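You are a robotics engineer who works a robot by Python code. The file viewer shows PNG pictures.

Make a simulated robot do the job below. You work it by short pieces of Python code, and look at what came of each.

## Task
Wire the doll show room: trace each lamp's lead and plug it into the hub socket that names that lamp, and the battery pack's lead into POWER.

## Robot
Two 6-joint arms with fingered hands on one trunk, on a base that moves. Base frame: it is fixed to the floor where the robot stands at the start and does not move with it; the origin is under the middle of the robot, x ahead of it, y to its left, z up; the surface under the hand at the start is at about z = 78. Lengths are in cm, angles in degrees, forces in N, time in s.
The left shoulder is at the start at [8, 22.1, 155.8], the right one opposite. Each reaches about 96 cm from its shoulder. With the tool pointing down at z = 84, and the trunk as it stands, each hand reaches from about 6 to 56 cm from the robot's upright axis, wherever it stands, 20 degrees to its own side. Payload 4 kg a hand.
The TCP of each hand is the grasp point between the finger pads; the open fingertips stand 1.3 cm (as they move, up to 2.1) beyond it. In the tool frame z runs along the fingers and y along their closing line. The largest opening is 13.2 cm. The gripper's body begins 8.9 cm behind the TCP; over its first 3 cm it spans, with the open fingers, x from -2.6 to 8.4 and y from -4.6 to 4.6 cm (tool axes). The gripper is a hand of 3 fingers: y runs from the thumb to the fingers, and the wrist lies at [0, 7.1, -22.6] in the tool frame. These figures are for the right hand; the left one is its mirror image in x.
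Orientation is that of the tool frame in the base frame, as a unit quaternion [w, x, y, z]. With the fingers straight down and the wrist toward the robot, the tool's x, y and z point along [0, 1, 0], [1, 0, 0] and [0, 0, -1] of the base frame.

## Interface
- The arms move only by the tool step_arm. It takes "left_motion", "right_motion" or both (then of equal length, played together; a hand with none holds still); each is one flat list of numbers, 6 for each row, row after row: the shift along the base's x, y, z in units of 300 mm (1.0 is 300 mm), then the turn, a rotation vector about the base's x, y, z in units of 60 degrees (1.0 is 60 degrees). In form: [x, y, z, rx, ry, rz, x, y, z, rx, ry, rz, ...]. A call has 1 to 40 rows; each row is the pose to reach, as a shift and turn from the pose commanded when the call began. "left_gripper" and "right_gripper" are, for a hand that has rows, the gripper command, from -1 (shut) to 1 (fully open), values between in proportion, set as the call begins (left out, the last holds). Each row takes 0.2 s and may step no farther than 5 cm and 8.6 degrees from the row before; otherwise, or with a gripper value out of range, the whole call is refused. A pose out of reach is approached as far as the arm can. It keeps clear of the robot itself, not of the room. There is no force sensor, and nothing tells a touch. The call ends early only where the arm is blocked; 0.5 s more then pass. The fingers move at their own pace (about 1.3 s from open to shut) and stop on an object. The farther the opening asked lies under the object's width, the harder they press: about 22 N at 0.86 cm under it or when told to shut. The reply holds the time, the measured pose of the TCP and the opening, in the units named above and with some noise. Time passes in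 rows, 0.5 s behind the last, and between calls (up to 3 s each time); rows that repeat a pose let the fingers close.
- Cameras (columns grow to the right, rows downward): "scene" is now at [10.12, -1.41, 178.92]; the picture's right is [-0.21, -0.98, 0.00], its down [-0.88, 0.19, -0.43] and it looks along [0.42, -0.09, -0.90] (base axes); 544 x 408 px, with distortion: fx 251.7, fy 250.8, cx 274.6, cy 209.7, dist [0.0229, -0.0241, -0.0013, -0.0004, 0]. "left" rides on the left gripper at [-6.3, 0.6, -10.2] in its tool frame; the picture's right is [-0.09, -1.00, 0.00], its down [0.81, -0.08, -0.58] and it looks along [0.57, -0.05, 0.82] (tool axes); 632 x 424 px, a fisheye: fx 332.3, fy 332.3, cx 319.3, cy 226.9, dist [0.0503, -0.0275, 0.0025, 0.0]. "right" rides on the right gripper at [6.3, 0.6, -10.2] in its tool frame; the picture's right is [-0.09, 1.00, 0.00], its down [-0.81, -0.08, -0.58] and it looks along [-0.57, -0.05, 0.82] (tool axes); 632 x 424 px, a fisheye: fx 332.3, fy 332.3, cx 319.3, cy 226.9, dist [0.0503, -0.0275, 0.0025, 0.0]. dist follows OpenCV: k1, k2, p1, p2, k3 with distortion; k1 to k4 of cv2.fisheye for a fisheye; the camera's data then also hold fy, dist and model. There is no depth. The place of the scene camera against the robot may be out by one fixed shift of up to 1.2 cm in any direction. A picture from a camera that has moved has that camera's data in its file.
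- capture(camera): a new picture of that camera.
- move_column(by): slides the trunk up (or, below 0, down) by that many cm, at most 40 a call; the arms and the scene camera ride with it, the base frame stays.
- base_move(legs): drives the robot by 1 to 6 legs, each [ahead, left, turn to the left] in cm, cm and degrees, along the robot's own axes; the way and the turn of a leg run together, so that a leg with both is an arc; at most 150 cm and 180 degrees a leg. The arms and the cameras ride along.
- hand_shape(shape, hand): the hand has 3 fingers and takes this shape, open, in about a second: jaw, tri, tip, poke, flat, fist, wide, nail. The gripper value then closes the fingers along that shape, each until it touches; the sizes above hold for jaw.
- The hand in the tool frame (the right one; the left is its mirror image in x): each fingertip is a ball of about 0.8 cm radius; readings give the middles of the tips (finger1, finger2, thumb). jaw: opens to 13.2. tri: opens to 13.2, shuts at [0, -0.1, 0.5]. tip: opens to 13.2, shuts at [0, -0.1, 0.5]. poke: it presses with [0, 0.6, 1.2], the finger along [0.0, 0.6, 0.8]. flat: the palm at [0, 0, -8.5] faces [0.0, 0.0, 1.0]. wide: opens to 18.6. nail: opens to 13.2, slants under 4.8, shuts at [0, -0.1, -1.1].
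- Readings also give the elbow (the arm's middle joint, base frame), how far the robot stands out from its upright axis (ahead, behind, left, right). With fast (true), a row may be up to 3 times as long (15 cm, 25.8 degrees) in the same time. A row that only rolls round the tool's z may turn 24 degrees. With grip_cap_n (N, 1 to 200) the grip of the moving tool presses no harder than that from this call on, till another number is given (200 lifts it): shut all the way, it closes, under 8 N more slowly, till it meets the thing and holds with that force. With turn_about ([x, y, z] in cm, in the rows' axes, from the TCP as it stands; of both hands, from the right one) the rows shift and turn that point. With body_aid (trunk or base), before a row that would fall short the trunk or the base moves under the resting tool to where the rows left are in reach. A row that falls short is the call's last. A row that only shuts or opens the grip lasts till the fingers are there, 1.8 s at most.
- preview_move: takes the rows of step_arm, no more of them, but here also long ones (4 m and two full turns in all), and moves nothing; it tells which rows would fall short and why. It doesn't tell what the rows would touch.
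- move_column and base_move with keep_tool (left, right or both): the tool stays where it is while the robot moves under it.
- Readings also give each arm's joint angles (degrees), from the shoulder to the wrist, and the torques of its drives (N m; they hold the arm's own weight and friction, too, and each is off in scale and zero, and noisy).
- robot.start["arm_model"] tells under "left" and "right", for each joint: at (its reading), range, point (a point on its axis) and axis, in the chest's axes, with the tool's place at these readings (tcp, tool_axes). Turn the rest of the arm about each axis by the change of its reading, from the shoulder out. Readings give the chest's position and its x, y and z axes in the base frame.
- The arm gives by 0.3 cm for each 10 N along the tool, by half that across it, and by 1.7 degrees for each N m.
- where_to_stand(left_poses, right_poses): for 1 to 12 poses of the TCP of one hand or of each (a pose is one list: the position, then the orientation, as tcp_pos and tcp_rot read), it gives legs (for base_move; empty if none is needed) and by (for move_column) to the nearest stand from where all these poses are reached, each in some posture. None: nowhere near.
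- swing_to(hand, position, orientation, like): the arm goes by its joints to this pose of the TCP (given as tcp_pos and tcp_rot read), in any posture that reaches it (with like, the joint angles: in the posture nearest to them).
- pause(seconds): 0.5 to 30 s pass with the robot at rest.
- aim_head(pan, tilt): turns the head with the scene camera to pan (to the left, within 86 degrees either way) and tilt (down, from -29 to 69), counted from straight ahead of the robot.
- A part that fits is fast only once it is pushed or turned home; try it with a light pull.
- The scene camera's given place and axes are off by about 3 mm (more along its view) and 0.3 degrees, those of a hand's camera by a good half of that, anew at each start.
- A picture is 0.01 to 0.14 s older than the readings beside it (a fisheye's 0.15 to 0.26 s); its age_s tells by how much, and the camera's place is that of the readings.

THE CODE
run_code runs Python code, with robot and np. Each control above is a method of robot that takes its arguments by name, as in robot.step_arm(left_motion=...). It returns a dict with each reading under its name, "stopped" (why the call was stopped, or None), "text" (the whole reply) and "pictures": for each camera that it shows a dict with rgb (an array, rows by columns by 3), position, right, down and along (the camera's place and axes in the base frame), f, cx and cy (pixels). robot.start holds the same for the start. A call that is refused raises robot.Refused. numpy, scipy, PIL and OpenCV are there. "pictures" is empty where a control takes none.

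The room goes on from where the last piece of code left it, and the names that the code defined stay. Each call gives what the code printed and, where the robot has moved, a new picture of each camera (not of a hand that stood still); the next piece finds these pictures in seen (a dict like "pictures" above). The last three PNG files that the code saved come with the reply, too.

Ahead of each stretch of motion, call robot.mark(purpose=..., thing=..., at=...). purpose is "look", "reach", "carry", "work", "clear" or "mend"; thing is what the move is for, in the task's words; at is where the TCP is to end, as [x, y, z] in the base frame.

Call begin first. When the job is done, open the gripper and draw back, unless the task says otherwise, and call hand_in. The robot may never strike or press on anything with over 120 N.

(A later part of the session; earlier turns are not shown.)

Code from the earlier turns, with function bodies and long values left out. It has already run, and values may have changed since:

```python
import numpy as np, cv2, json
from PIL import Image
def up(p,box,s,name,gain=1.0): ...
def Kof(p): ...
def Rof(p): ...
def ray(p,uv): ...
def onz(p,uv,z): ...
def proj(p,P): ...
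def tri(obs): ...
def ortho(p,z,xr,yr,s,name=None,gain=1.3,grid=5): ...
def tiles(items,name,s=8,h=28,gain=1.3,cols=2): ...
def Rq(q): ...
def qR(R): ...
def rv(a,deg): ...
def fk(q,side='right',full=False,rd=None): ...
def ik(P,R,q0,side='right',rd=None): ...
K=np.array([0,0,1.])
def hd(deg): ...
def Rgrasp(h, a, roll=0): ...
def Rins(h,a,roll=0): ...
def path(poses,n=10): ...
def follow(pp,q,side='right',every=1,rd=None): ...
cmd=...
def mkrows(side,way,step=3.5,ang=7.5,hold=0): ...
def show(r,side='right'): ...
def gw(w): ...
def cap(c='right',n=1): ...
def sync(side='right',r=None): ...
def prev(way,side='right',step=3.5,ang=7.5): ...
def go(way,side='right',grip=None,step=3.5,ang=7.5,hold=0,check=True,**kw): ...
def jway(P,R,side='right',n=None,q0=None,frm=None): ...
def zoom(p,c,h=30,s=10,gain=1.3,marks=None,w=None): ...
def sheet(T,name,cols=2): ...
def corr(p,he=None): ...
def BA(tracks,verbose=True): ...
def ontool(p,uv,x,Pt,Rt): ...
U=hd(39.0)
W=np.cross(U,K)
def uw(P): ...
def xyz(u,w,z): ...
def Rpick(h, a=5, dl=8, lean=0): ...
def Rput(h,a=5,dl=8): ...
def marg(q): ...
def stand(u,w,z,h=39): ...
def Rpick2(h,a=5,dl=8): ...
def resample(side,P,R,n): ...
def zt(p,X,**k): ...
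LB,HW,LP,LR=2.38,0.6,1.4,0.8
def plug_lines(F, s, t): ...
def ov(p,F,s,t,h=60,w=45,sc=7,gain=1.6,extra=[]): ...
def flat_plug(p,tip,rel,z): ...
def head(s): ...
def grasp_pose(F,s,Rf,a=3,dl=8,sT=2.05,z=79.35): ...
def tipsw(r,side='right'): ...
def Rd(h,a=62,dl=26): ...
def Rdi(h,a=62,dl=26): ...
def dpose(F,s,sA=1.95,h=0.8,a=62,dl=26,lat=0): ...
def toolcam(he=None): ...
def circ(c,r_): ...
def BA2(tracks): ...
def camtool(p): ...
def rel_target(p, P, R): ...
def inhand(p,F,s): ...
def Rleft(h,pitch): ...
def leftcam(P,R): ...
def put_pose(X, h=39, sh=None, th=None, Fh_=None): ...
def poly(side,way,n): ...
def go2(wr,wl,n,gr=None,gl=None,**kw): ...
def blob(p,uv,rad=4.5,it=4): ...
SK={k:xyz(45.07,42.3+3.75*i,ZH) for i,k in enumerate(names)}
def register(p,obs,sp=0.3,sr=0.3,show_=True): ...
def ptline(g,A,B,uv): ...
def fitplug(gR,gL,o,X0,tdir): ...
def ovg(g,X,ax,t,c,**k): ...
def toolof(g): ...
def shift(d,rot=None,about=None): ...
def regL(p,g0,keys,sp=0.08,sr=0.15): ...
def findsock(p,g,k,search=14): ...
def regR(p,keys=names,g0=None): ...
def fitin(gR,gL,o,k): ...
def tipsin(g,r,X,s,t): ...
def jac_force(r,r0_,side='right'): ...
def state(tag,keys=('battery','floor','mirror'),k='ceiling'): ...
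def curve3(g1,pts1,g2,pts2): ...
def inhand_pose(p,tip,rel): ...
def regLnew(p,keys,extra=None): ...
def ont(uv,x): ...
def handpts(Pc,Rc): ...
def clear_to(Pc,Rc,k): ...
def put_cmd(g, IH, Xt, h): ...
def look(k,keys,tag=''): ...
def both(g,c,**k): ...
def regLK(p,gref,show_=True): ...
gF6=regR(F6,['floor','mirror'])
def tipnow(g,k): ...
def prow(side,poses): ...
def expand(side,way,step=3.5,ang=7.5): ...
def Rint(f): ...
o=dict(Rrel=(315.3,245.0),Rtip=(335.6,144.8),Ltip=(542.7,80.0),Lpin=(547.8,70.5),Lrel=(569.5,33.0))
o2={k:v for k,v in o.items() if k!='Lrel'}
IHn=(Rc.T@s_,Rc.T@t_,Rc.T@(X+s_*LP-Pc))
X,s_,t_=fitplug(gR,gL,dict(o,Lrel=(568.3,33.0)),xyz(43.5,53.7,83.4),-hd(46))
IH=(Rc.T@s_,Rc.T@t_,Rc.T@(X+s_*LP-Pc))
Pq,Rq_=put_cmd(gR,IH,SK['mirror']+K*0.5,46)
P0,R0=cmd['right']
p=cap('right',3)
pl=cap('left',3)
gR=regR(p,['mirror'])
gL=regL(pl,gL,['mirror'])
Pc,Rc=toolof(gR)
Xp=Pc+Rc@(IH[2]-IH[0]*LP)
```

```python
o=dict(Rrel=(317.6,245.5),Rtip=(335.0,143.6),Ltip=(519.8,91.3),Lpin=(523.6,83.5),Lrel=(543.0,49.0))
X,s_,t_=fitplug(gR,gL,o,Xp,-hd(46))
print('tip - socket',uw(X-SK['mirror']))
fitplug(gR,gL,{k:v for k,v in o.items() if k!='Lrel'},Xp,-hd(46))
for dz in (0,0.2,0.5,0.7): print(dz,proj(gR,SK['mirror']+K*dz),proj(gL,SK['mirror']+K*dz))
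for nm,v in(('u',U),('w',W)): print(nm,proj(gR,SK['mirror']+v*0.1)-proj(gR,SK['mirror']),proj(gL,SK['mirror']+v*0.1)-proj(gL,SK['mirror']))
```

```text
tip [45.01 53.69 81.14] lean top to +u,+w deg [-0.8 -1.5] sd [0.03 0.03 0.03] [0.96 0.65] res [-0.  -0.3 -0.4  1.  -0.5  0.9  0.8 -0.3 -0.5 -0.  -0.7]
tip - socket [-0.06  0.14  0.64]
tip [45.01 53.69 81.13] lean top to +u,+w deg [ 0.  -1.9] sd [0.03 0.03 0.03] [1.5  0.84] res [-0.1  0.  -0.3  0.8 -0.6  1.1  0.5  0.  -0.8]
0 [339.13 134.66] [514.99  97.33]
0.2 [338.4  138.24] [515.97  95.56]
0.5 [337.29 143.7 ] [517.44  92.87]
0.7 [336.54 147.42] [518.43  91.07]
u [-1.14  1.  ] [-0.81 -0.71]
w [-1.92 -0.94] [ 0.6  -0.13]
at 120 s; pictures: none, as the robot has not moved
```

```python
Pc,Rc=toolof(gR); IH=(Rc.T@s_,Rc.T@t_,Rc.T@(X+s_*LP-Pc))
r=go([(*shift(xyz(0.05,-0.14,-0.47)),0.25)])
T0=r['right_joint torques']
p=cap('right',3); pl=cap('left',3)
gL=regL(pl,gL,['mirror']) if False else dict(gL,rgb=pl['rgb'])
g=corr(p); print(findsock(p,g,'mirror'))
gRo=gR
try:
    gR=regLK(p,gRo)
except Exception as e: print(e)
d=tipnow(gR,'mirror')
Pc,Rc=toolof(gR); Xp=Pc+Rc@(IH[2]-IH[0]*LP)
sheet([zoom(p,proj(gR,SK['mirror']),h=20,w=25,s=16,gain=1.8,marks=[proj(gR,SK['mirror'])]),zoom(p,(318,238),h=20,w=25,s=16,gain=1.6),zoom(pl,proj(gL,SK['mirror']+K*0.8),h=20,w=25,s=16,gain=1.8,marks=[proj(gL,SK['mirror'])]),zoom(pl,proj(gL,Xp+K*4.2),h=20,w=25,s=16,gain=1.6,marks=[proj(gL,Xp+K*(LP+LB+LR))])],'a.png',2)
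```

```text
t 120.6 stopped None tcp [ 68.06 -14.13  83.91] err [-0.05 -0.07 -0.08] rot err [ 0.07 -0.2   0.15] w 0.15
 tips [[1.21, 0.42, 0.26], [-1.2, 1.32, 0.55], [-0.04, -0.85, 0.35]] q [-5.4, 0.6, 0.0, 87.8, -48.5, -42.4, -84.7] tq [-0.76, 9.81, 0.05, 8.96, -0.53, 0.38, 0.08] chest [6.16, -37.14, 142.88]
[336.13 143.64]
LK 42 inliers 27 [-0.32 -0.04  0.09 -0.01 -0.07 -0.02]
tip - socket [0.04 0.05 0.04] socket px [336.28 143.71]
at 121 s; pictures: scene, right, a.png
```

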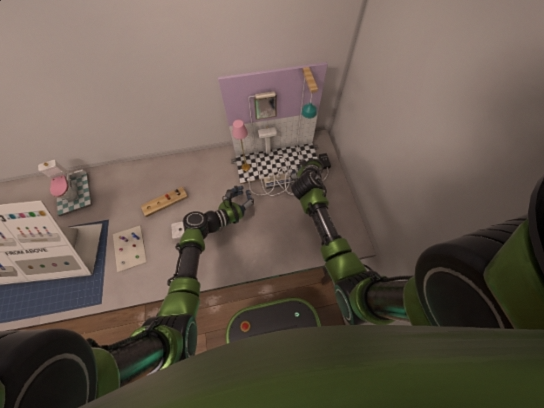

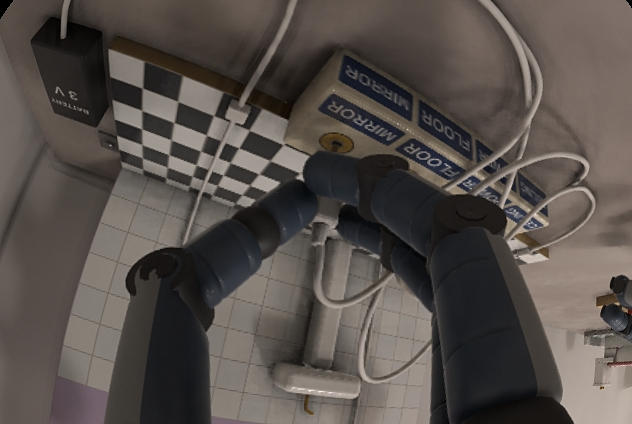

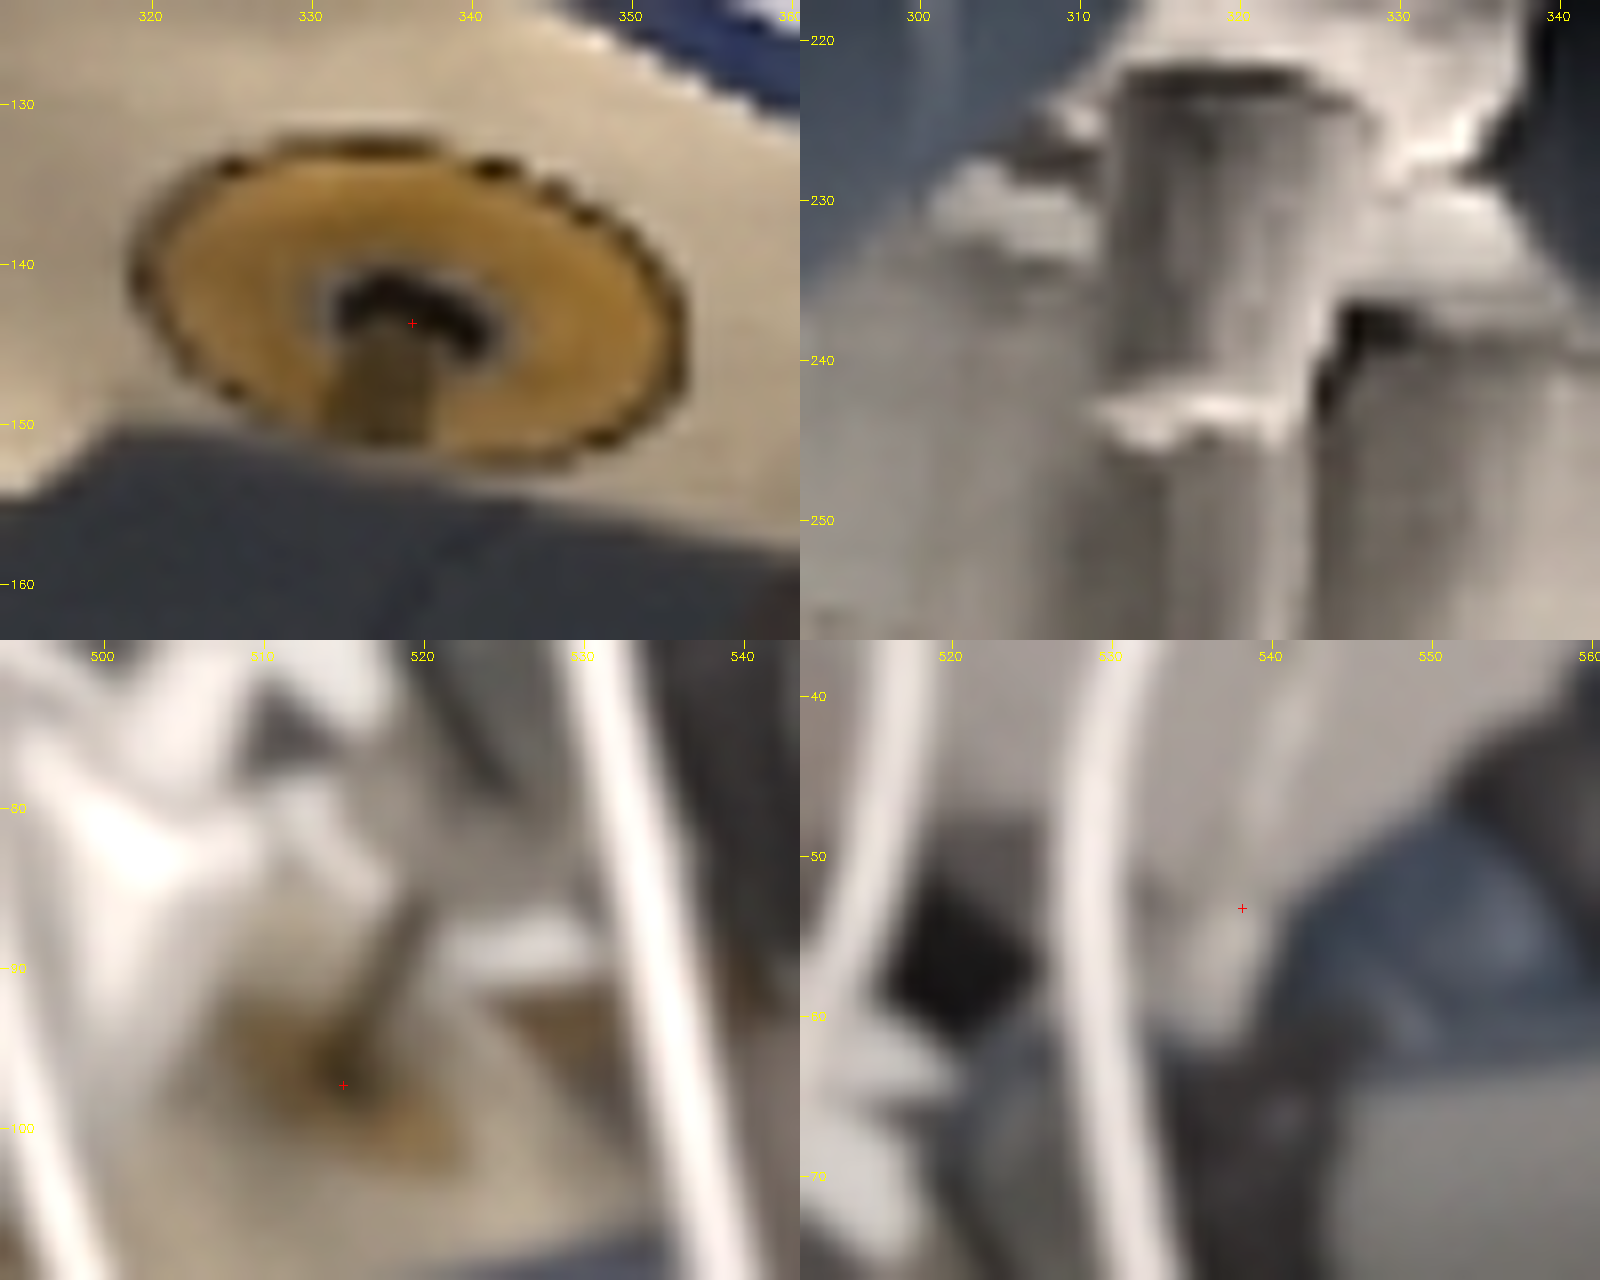

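```python
robot.mark(purpose='work',thing="push the mirror lamp's plug into MIRROR",at=[float(x) for x in cmd['right'][0]-K*1.5])
r=go([(*shift(xyz(-0.03,-0.02,-0.8)),0.2)])
print('force',uw(jac_force(r,T0)))
p=cap('right',3); pl=cap('left',3); gL=dict(gL,rgb=pl['rgb'])
gRp=gR; gR=regLK(p,gRp)
d=tipnow(gR,'mirror')
Pc,Rc=toolof(gR); Xp=Pc+Rc@(IH[2]-IH[0]*LP)
def four():
    sheet([zoom(p,proj(gR,SK['mirror']),h=20,w=25,s=16,gain=1.8,marks=[proj(gR,SK['mirror'])]),zoom(p,(318,238),h=20,w=25,s=16,gain=1.6),zoom(pl,proj(gL,SK['mirror']+K*0.8),h=20,w=25,s=16,gain=1.8,marks=[proj(gL,SK['mirror'])]),zoom(pl,proj(gL,Xp+K*4.2),h=20,w=25,s=16,gain=1.6,marks=[proj(gL,Xp+K*(LP+LB+LR))])],'a.png',2)
four()
```

```text
t 122.2 stopped None tcp [ 68.14 -14.21  83.24] err [ 0.07 -0.15  0.05] rot err [ 0.13 -0.17  0.34] w 0.23
 tips [[1.26, 0.19, 0.26], [-1.2, 1.32, 0.55], [0.05, -0.66, 0.25]] q [-5.5, 0.7, 0.0, 86.5, -49.6, -41.7, -83.3] tq [-1.37, 8.49, 0.65, 7.8, -0.22, 0.36, -0.01] chest [6.13, -37.17, 142.88]
force [-0.13 -1.25 -2.33]
LK 37 inliers 16 [-0.21  0.18 -0.04 -0.04 -0.03  0.01]
tip - socket [-0.04 -0.08 -0.63] socket px [330.19 156.18]
at 122 s; pictures: scene, right, a.png
```

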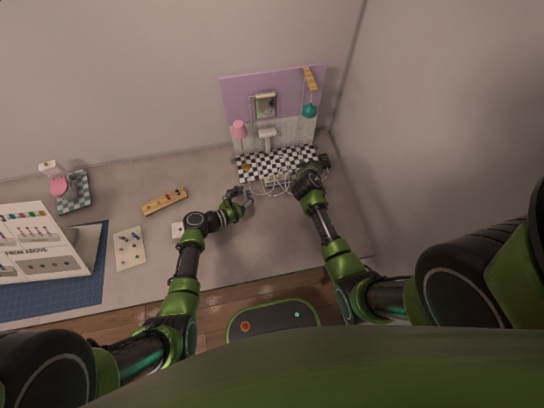

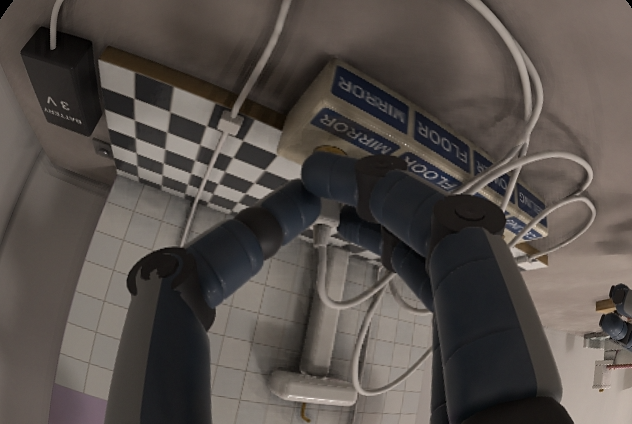

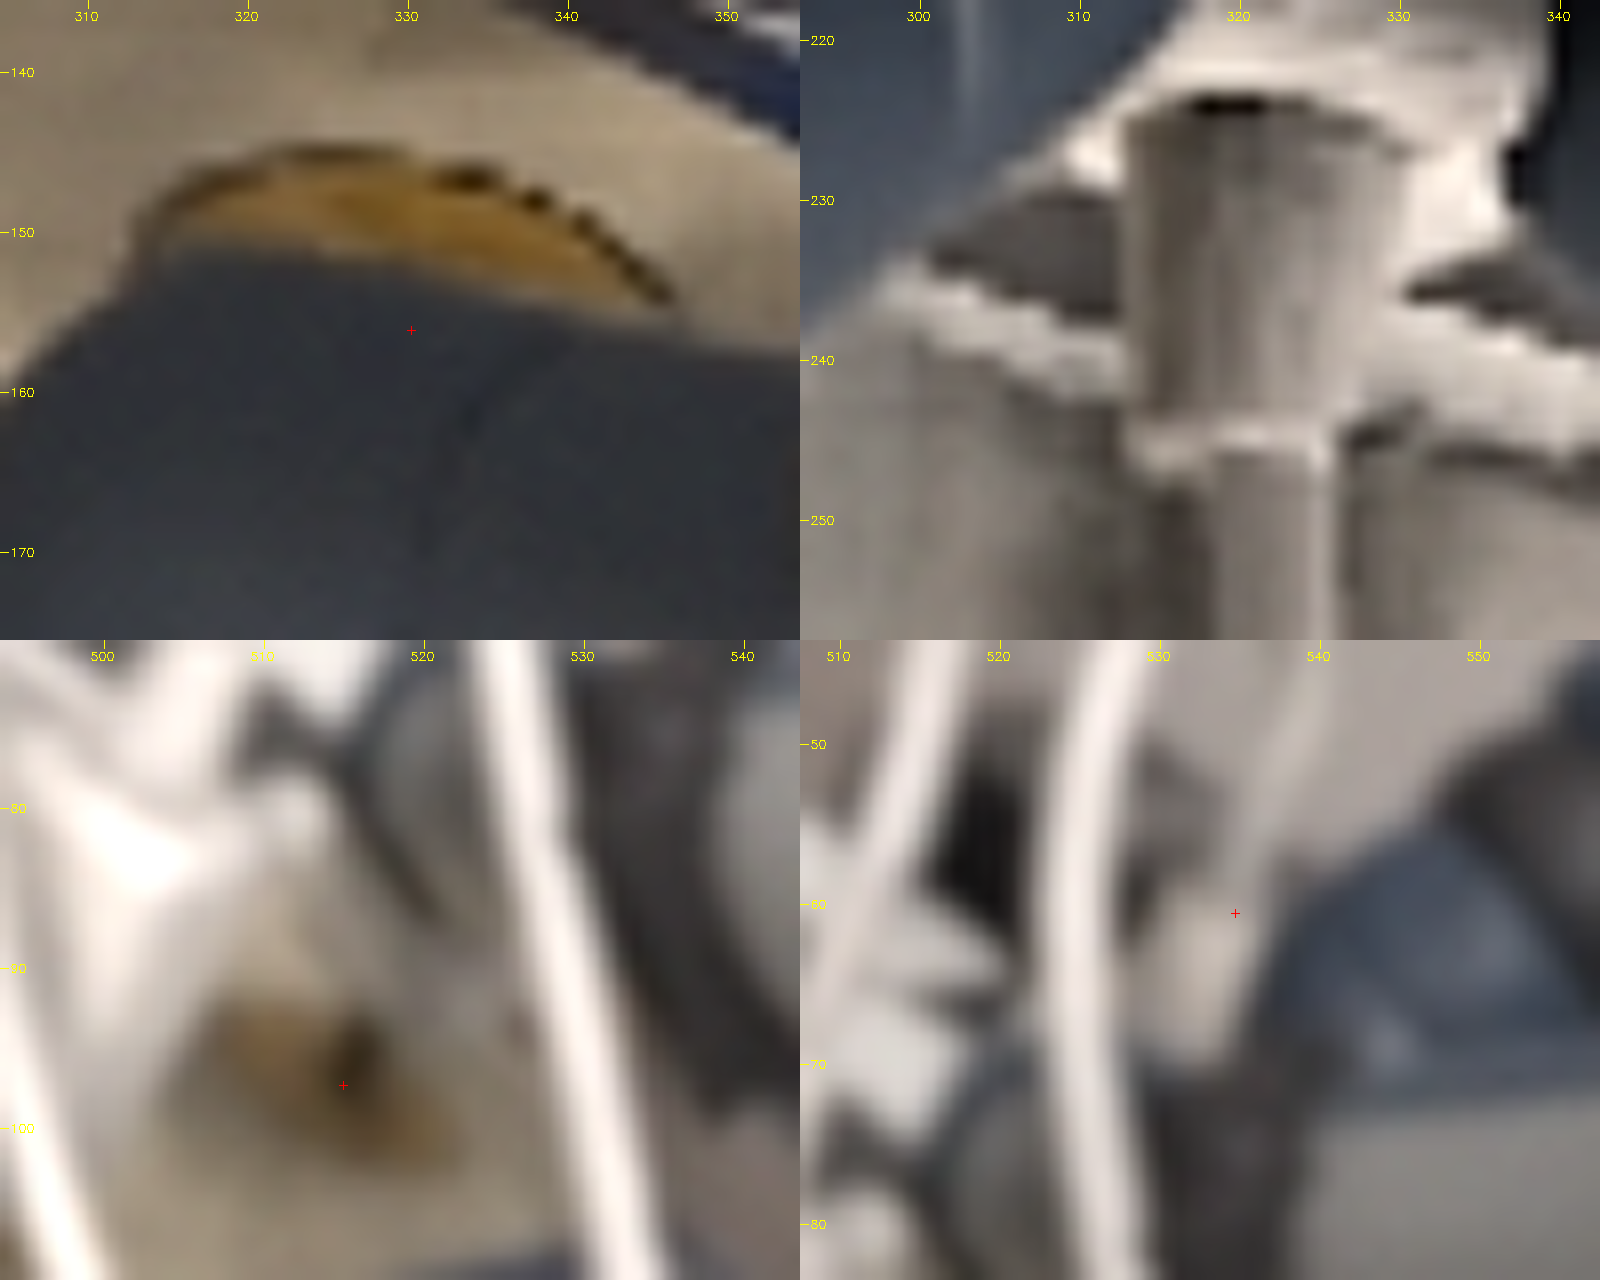

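```python
fitin(gR,gL,dict(Rrel=(319.7,246.5),Lrel=(533.3,60)),'mirror')
r=go([(*shift(xyz(0.0,0.17,-1.55)),0.25)])
print('force',uw(jac_force(r,T0)))
p=cap('right',3); pl=cap('left',3); gL=dict(gL,rgb=pl['rgb'])
gRp=gR; gR=regLK(p,gRp)
d=tipnow(gR,'mirror')
Pc,Rc=toolof(gR); Xp=Pc+Rc@(IH[2]-IH[0]*LP)
four()
```

```text
depth 0.62 lean [-0.4 -4.6] res [-0.2  0.2 -0.1  0.6 -0.1 -1. ]
t 123.9 stopped None tcp [ 68.25 -14.16  82.37] err [0.07 0.04 0.73] rot err [ 0.58 -0.43  0.08] w 0.25
 tips [[1.2, 0.04, 0.31], [-1.2, 1.32, 0.55], [0.05, -0.66, 0.25]] q [-5.1, 1.1, 0.0, 84.1, -51.3, -39.9, -80.8] tq [-1.37, 4.22, 0.07, 1.81, 0.34, -0.58, -0.48] chest [5.88, -37.29, 142.93]
force [  5.25  -0.93 -16.69]
LK 16 inliers 5 [-0.16 -0.03  0.06  0.02 -0.02  0.01]
tip - socket [ 0.02  0.06 -1.47] socket px [330.24 173.83]
at 124 s; pictures: scene, right, a.png
```

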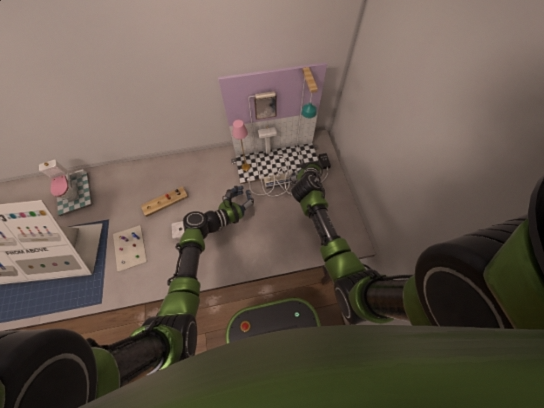

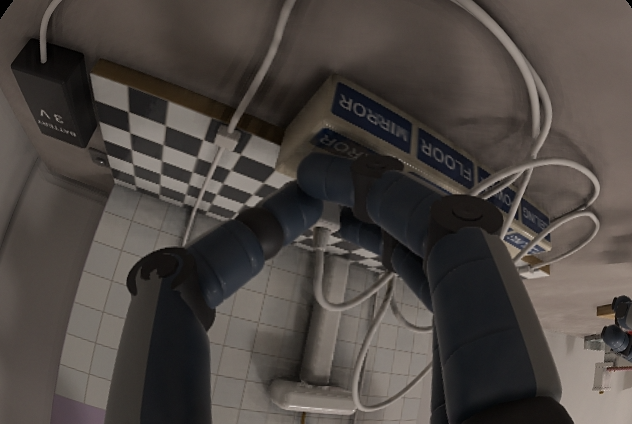

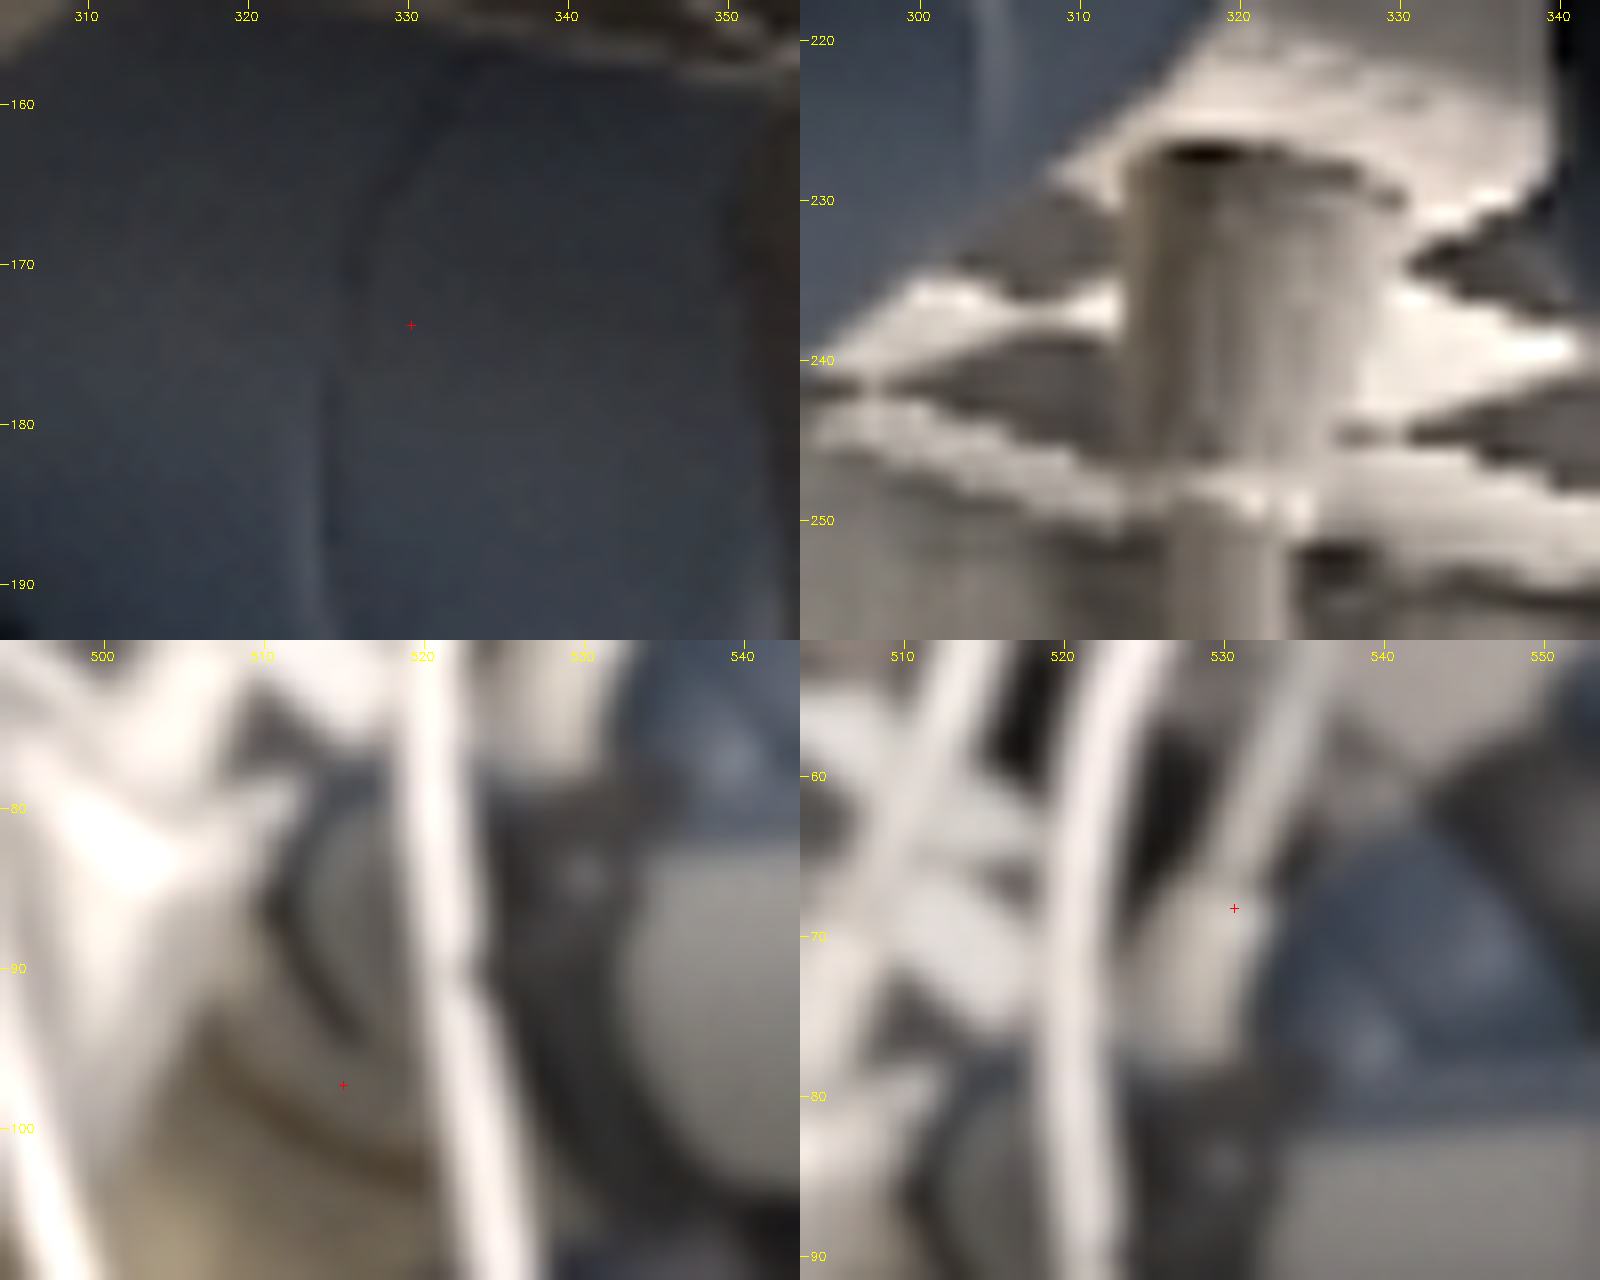

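```python
fitin(gR,gL,dict(Rrel=(319.3,250.0),Lrel=(529.6,67.7)),'mirror')
print('seated rel px',proj(gL,SK['mirror']+K*(LB+LR)),proj(gR,SK['mirror']+K*(LB+LR)))
plS=pl
r=go([(*shift(K*1.0),0.35)])
print('force',uw(jac_force(r,T0)))
p=cap('right',3); pl=cap('left',3); gL=dict(gL,rgb=pl['rgb'])
gRp=gR; gR=regLK(p,gRp)
d=tipnow(gR,'mirror')
c=proj(gL,SK['mirror']+K*1.8)
sheet([zoom(plS,c,h=30,w=28,s=13,gain=1.6),zoom(pl,c,h=30,w=28,s=13,gain=1.6)],'a.png',2)
```

```text
depth 1.34 lean [ 0.4 -3.3] res [ 0.  -0.2  0.3 -0.4  0.1 -0.7]
seated rel px [530.89  67.82] [315.49 247.06]
t 125.1 stopped None tcp [ 68.38 -14.18  82.65] err [0.2  0.02 0.01] rot err [ 0.09 -0.05  0.2 ] w 0.12
 tips [[1.25, 0.12, 0.3], [-1.11, 1.35, 0.69], [-0.03, -0.78, 0.34]] q [-5.1, 0.9, 0.0, 85.2, -50.1, -40.8, -82.6] tq [-0.62, 11.23, -0.49, 9.58, -0.67, 0.6, 0.23] chest [6.08, -37.21, 142.82]
force [2.12 0.38 0.33]
LK 11 inliers 10 [-0.27 -0.05 -0.03 -0.02 -0.01 -0.05]
tip - socket [-0.08  0.2  -1.23] socket px [332.87 171.03]
at 125 s; pictures: scene, a.png
```

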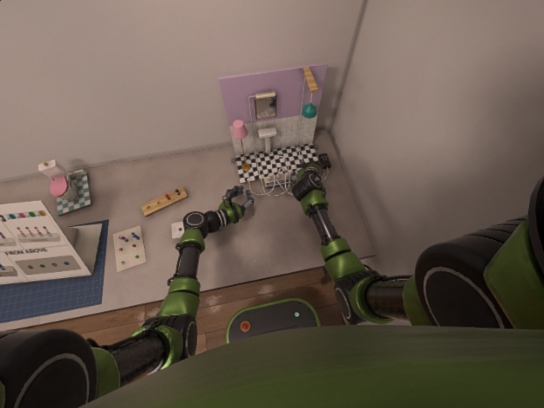

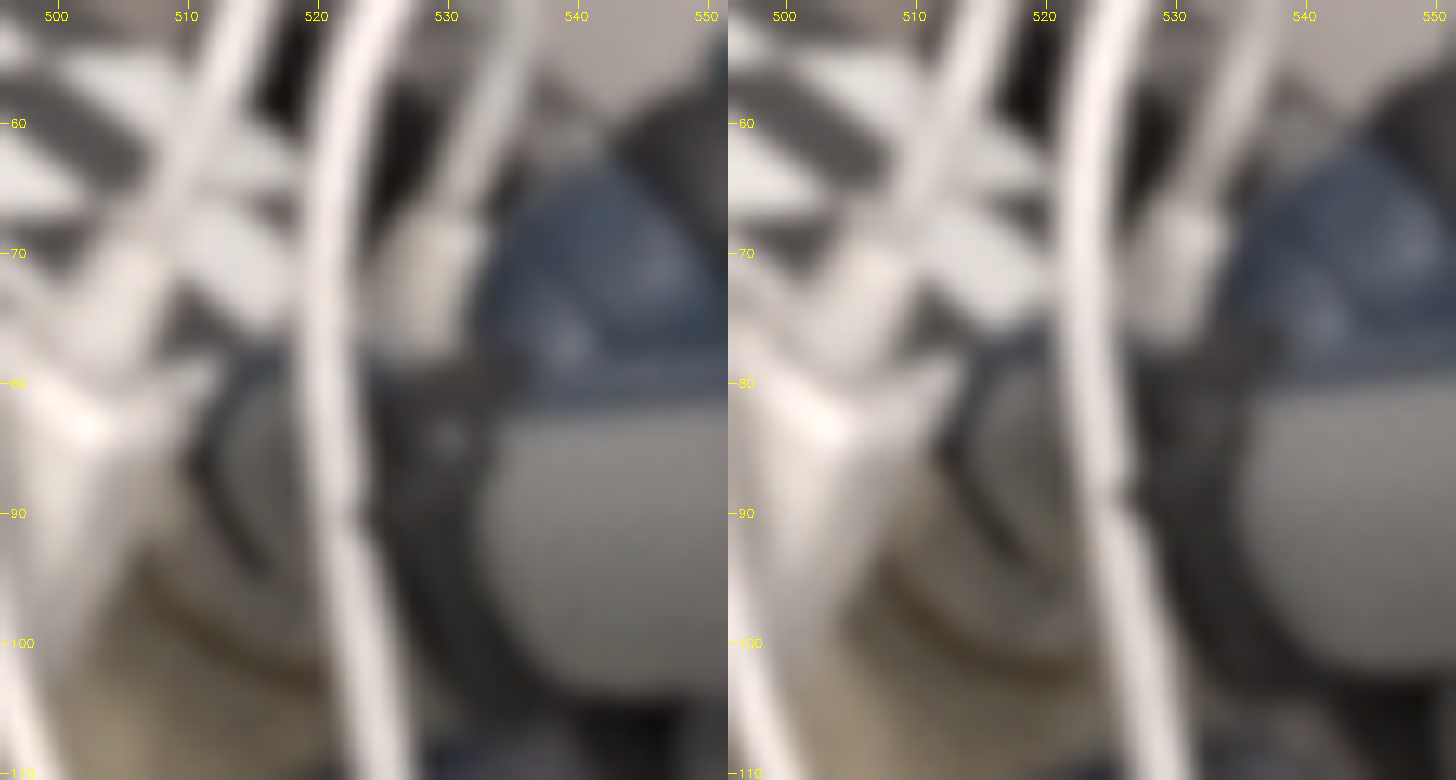

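```python
sheet([zoom(gRp,(320,238),h=25,w=25,s=14,gain=1.6),zoom(p,(320,238),h=25,w=25,s=14,gain=1.6,marks=[proj(gR,SK['mirror']+K*(LB+LR))])],'a.png',2)
a=cv2.cvtColor(plS['rgb'],cv2.COLOR_RGB2GRAY); b=cv2.cvtColor(pl['rgb'],cv2.COLOR_RGB2GRAY)
b=np.clip(b*(a[60:140,440:520].mean()/b[60:140,440:520].mean()),0,255).astype(np.uint8)
f=np.float32([[505,70],[502,83],[529.5,67.5],[542,64],[545,116],[513,101],[500,118]])
n_,ok,err=cv2.calcOpticalFlowPyrLK(a,b,f,None,winSize=(7,7),maxLevel=0)
print(np.c_[f,n_-f].round(2))
```

```text
[[505.    70.     1.11   0.07]
 [502.    83.     0.84   0.04]
 [529.5   67.5    1.1   -0.56]
 [542.    64.     1.44  -1.18]
 [545.   116.     2.34  -2.01]
 [513.   101.    -0.57  -0.43]
 [500.   118.     0.94  -0.21]]
at 125 s; pictures: a.png
```

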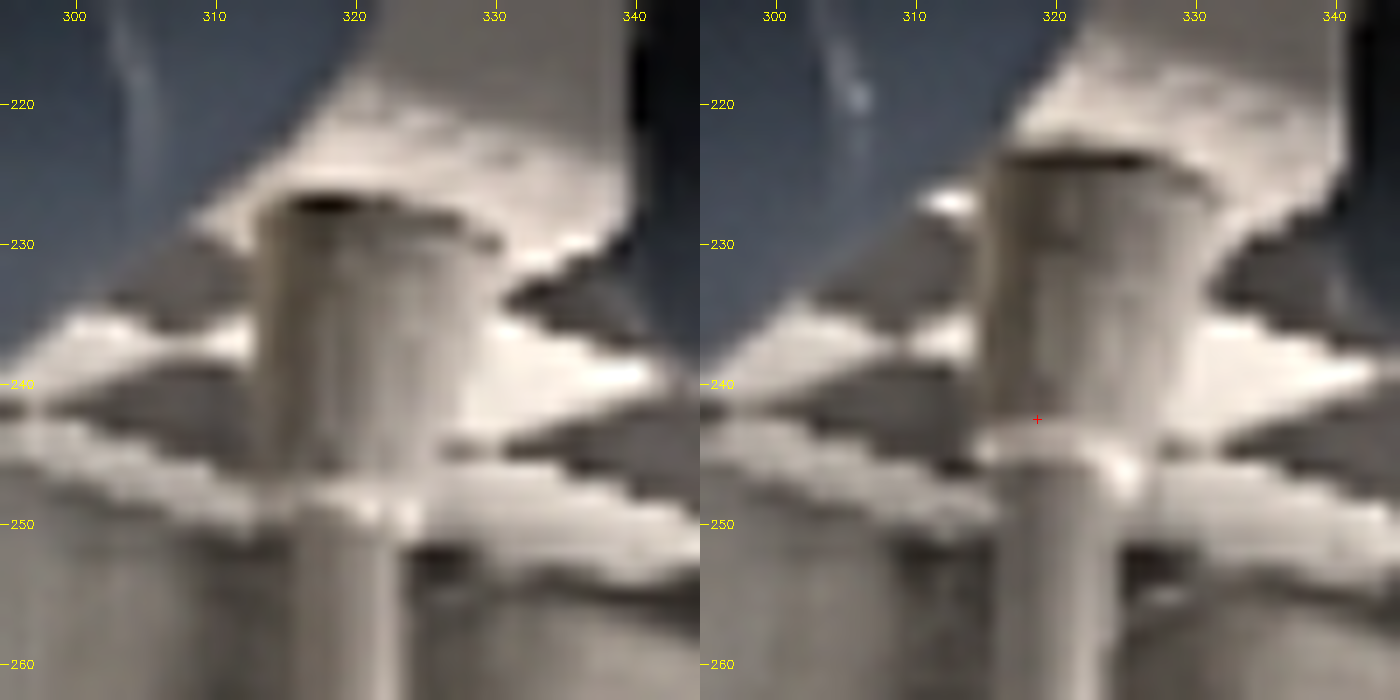

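```python
pl1=pl; p1=p; r1=r
r=go([(*shift(K*0.22),0.22)])
print('force',uw(jac_force(r,T0)),'vs before',uw(jac_force(r,r1['right_joint torques'])))
p=cap('right',3); pl=cap('left',3); gL=dict(gL,rgb=pl['rgb'])
a=cv2.cvtColor(pl1['rgb'],cv2.COLOR_RGB2GRAY); b=cv2.cvtColor(pl['rgb'],cv2.COLOR_RGB2GRAY)
b=np.clip(b*(a[60:140,440:520].mean()/b[60:140,440:520].mean()),0,255).astype(np.uint8)
f=np.float32([[506,70],[503,83],[530.5,67],[543.5,63],[547,114],[501,118]])
n_,ok,err=cv2.calcOpticalFlowPyrLK(a,b,f,None,winSize=(7,7),maxLevel=0)
print(np.c_[f,n_-f].round(2))
sheet([zoom(pl1,c,h=30,w=28,s=12,gain=1.6),zoom(pl,c,h=30,w=28,s=12,gain=1.6),zoom(p1,(320,238),h=30,w=28,s=12,gain=1.6),zoom(p,(320,238),h=30,w=28,s=12,gain=1.6)],'a.png',2)
```

```text
t 125.9 stopped None tcp [ 68.32 -14.22  82.72] err [ 0.14 -0.02 -0.14] rot err [ 0.11 -0.    0.04] w 0.01
 tips [[1.25, 0.12, 0.3], [-1.17, 1.38, 0.71], [-0.02, -0.69, 0.41]] q [-5.1, 0.8, 0.0, 85.6, -49.9, -41.0, -83.0] tq [-0.7, 13.28, 0.02, 11.26, -0.46, 0.89, 0.35] chest [6.2, -37.09, 142.88]
force [ 1.93 -0.28  3.57] vs before [-0.18 -0.66  3.22]
[[506.    70.    -0.46   0.27]
 [503.    83.     0.08  -0.08]
 [530.5   67.    -0.06   0.01]
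 [543.5   63.     0.68  -0.91]
 [547.   114.     0.25  -1.02]
 [501.   118.    -0.22  -0.  ]]
at 126 s; pictures: scene, a.png
```

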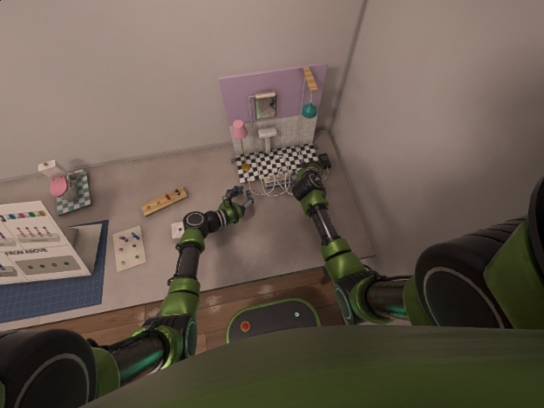

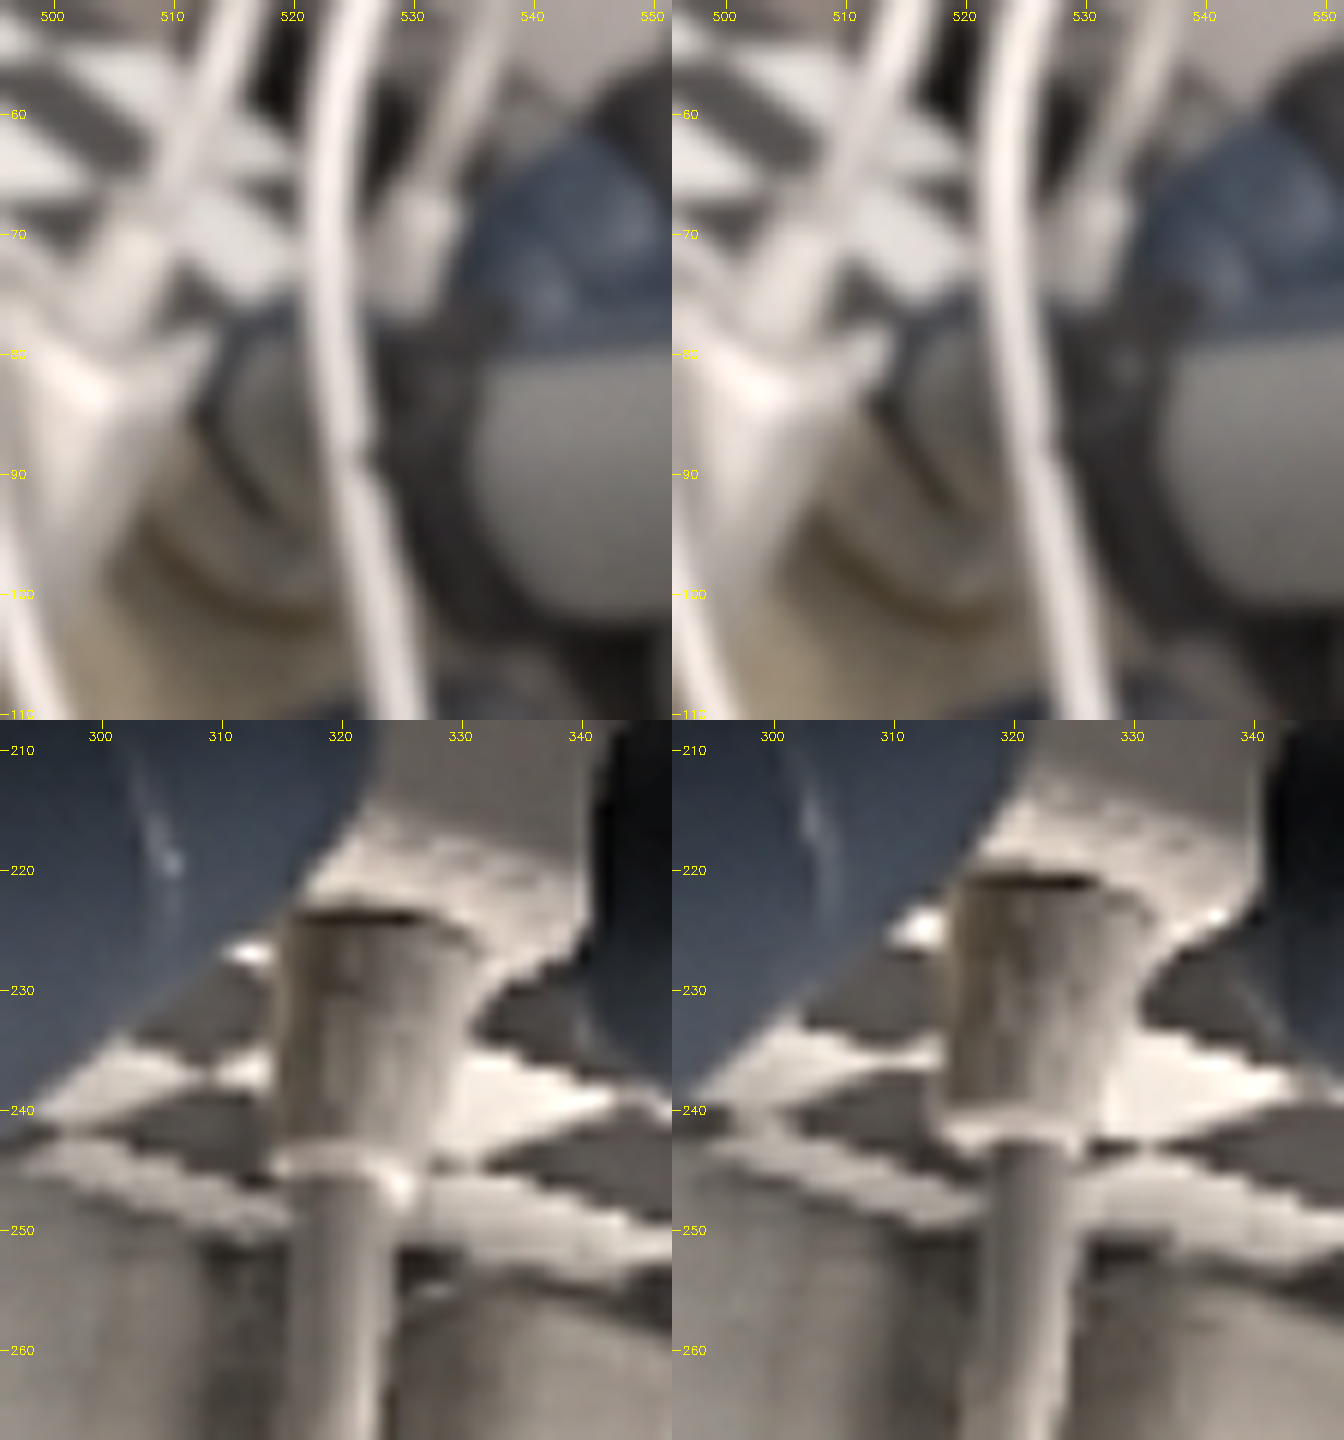

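```python
P0,R0=cmd['right']
b=-hd(46)
Pe=P0+b*7.5+K*5.5
robot.mark(purpose='clear',thing="mirror lamp's plug",at=[float(x) for x in Pe])
r=go([(P0-K*0.15,R0),(P0-K*0.15,R0),(P0-K*0.15,R0),(P0+b*1.8+K*0.8,R0,0.7),(Pe,R0,2.0)],grip=gw(2.0))
p=cap('right',4); pl=cap('left',4)
Image.fromarray(np.clip(p['rgb']*1.4,0,255).astype(np.uint8)).resize((1264,848),Image.LANCZOS).save('a.png')
sheet([zoom(pl,(470,95),h=75,w=110,s=6,gain=1.4)],'b.png',1)
```

```text
t 128.5 stopped None tcp [ 62.97 -19.49  88.34] err [ 0.    0.1  -0.02] rot err [ 0.09 -0.05  0.2 ] w 2.11
 tips [[1.21, 1.68, 0.47], [-1.16, 1.79, 0.51], [0.0, -1.93, 0.4]] q [-5.1, -11.3, 0.0, 107.1, -42.9, -47.5, -92.6] tq [-0.83, 6.75, -0.06, 9.12, -0.32, 0.52, 0.06] chest [6.13, -37.19, 142.8]
at 129 s; pictures: scene, right, a.png, b.png
```

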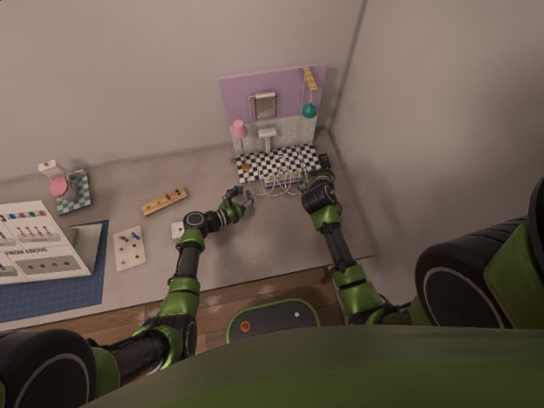

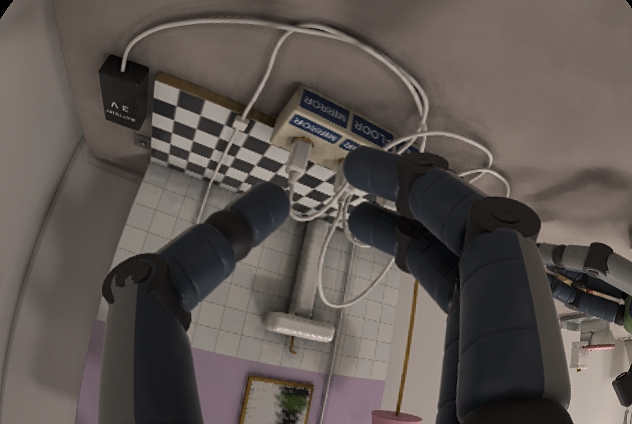

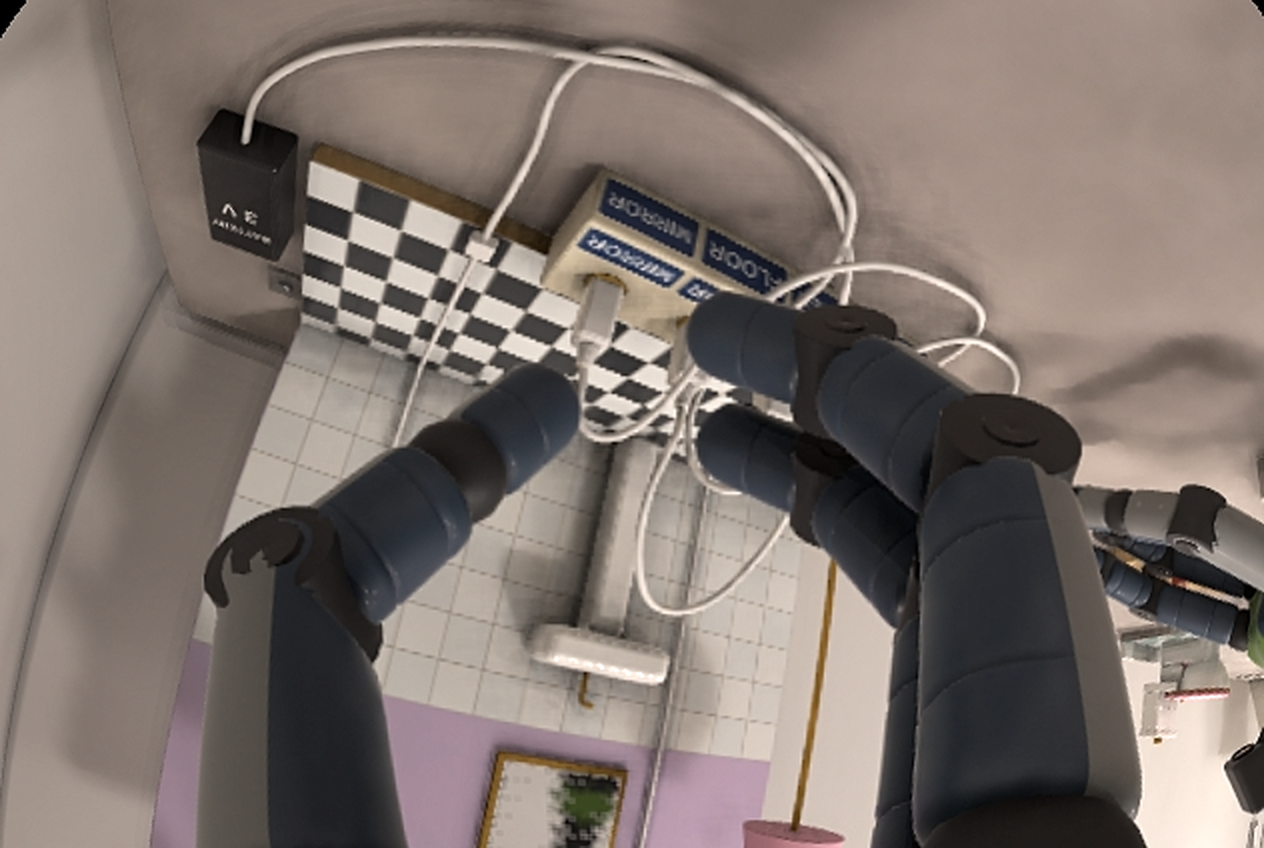

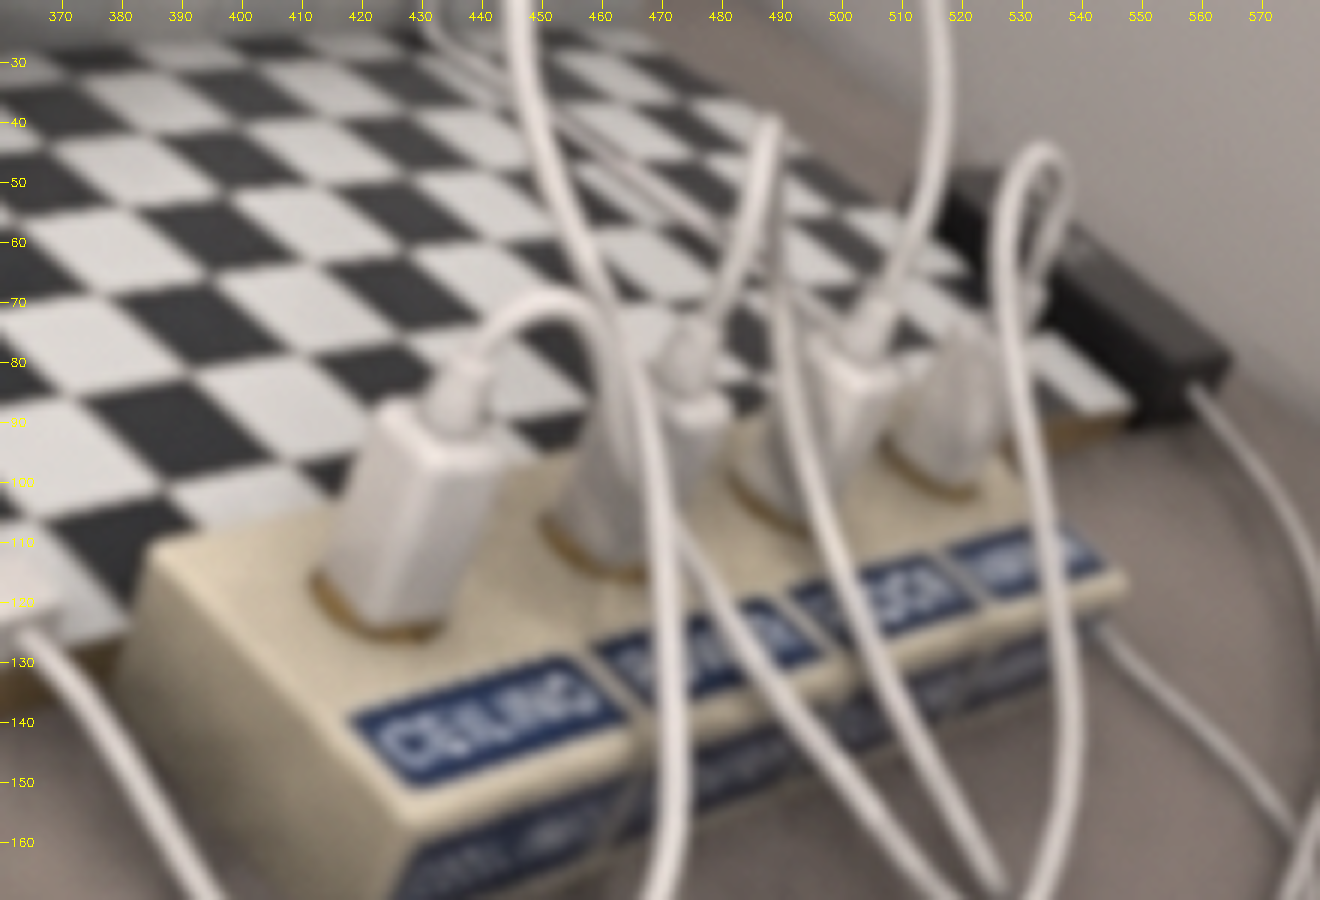

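```python
plF=pl
Pr=cmd['right'][0]+xyz(-8,1.5,7.5); Pl=cmd['left'][0]+xyz(-6,-5,10)
robot.mark(purpose='clear',thing='hub and leads',at=[float(x) for x in Pr])
r=go2([(Pr,cmd['right'][1])],[(Pl,cmd['left'][1])],6,gr=1,gl=1)
p=cap('right',4); pl=cap('left',4); ps=cap('scene',4)
g=corr(p)
sheet([zoom(p,proj(g,xyz(42,49,81)),h=100,w=140,s=5,gain=1.5)],'a.png',1)
gLf=dict(gL,rgb=plF['rgb'])
mk=[proj(gLf,SK[k]+K*(LB+LR)) for k in SK]+[proj(gLf,SK[k]) for k in SK]
sheet([zoom(plF,(475,95),h=45,w=75,s=9,gain=1.4,marks=mk)],'b.png',1)
sheet([zoom(ps,(272,150),h=100,w=110,s=6,gain=1.3)],'c.png',1)
```

```text
t 130.3 stopped None tcp [ 57.66 -25.7   95.93] err [-0.04  0.09  0.07] rot err [ 0.23 -0.25  0.25] w 13.14
 tips [[1.25, 7.42, 0.51], [-1.17, 7.46, 0.49], [-0.01, -7.41, 0.39]] q [-3.2, -23.1, 0.0, 129.0, -36.2, -54.1, -102.7] tq [-0.6, 2.63, -0.28, 8.65, -0.29, 0.59, 0.03] chest [5.97, -37.28, 142.85]
t 130.3 stopped None tcp [42.76  0.52 93.59] err [0.13 0.18 0.05] rot err [0.03 0.18 0.17] w 13.1
 tips [[-1.26, 7.44, 0.5], [1.29, 7.36, 0.55], [0.03, -7.52, 0.42]] q [0.8, -12.5, 0.0, 103.3, 72.3, -74.2, 20.2] tq [-0.24, 3.45, -0.1, 10.39, 0.53, -0.05, -0.28] chest [5.97, -37.28, 142.85]
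at 130 s; pictures: scene, right, left, a.png, b.png, c.png
```

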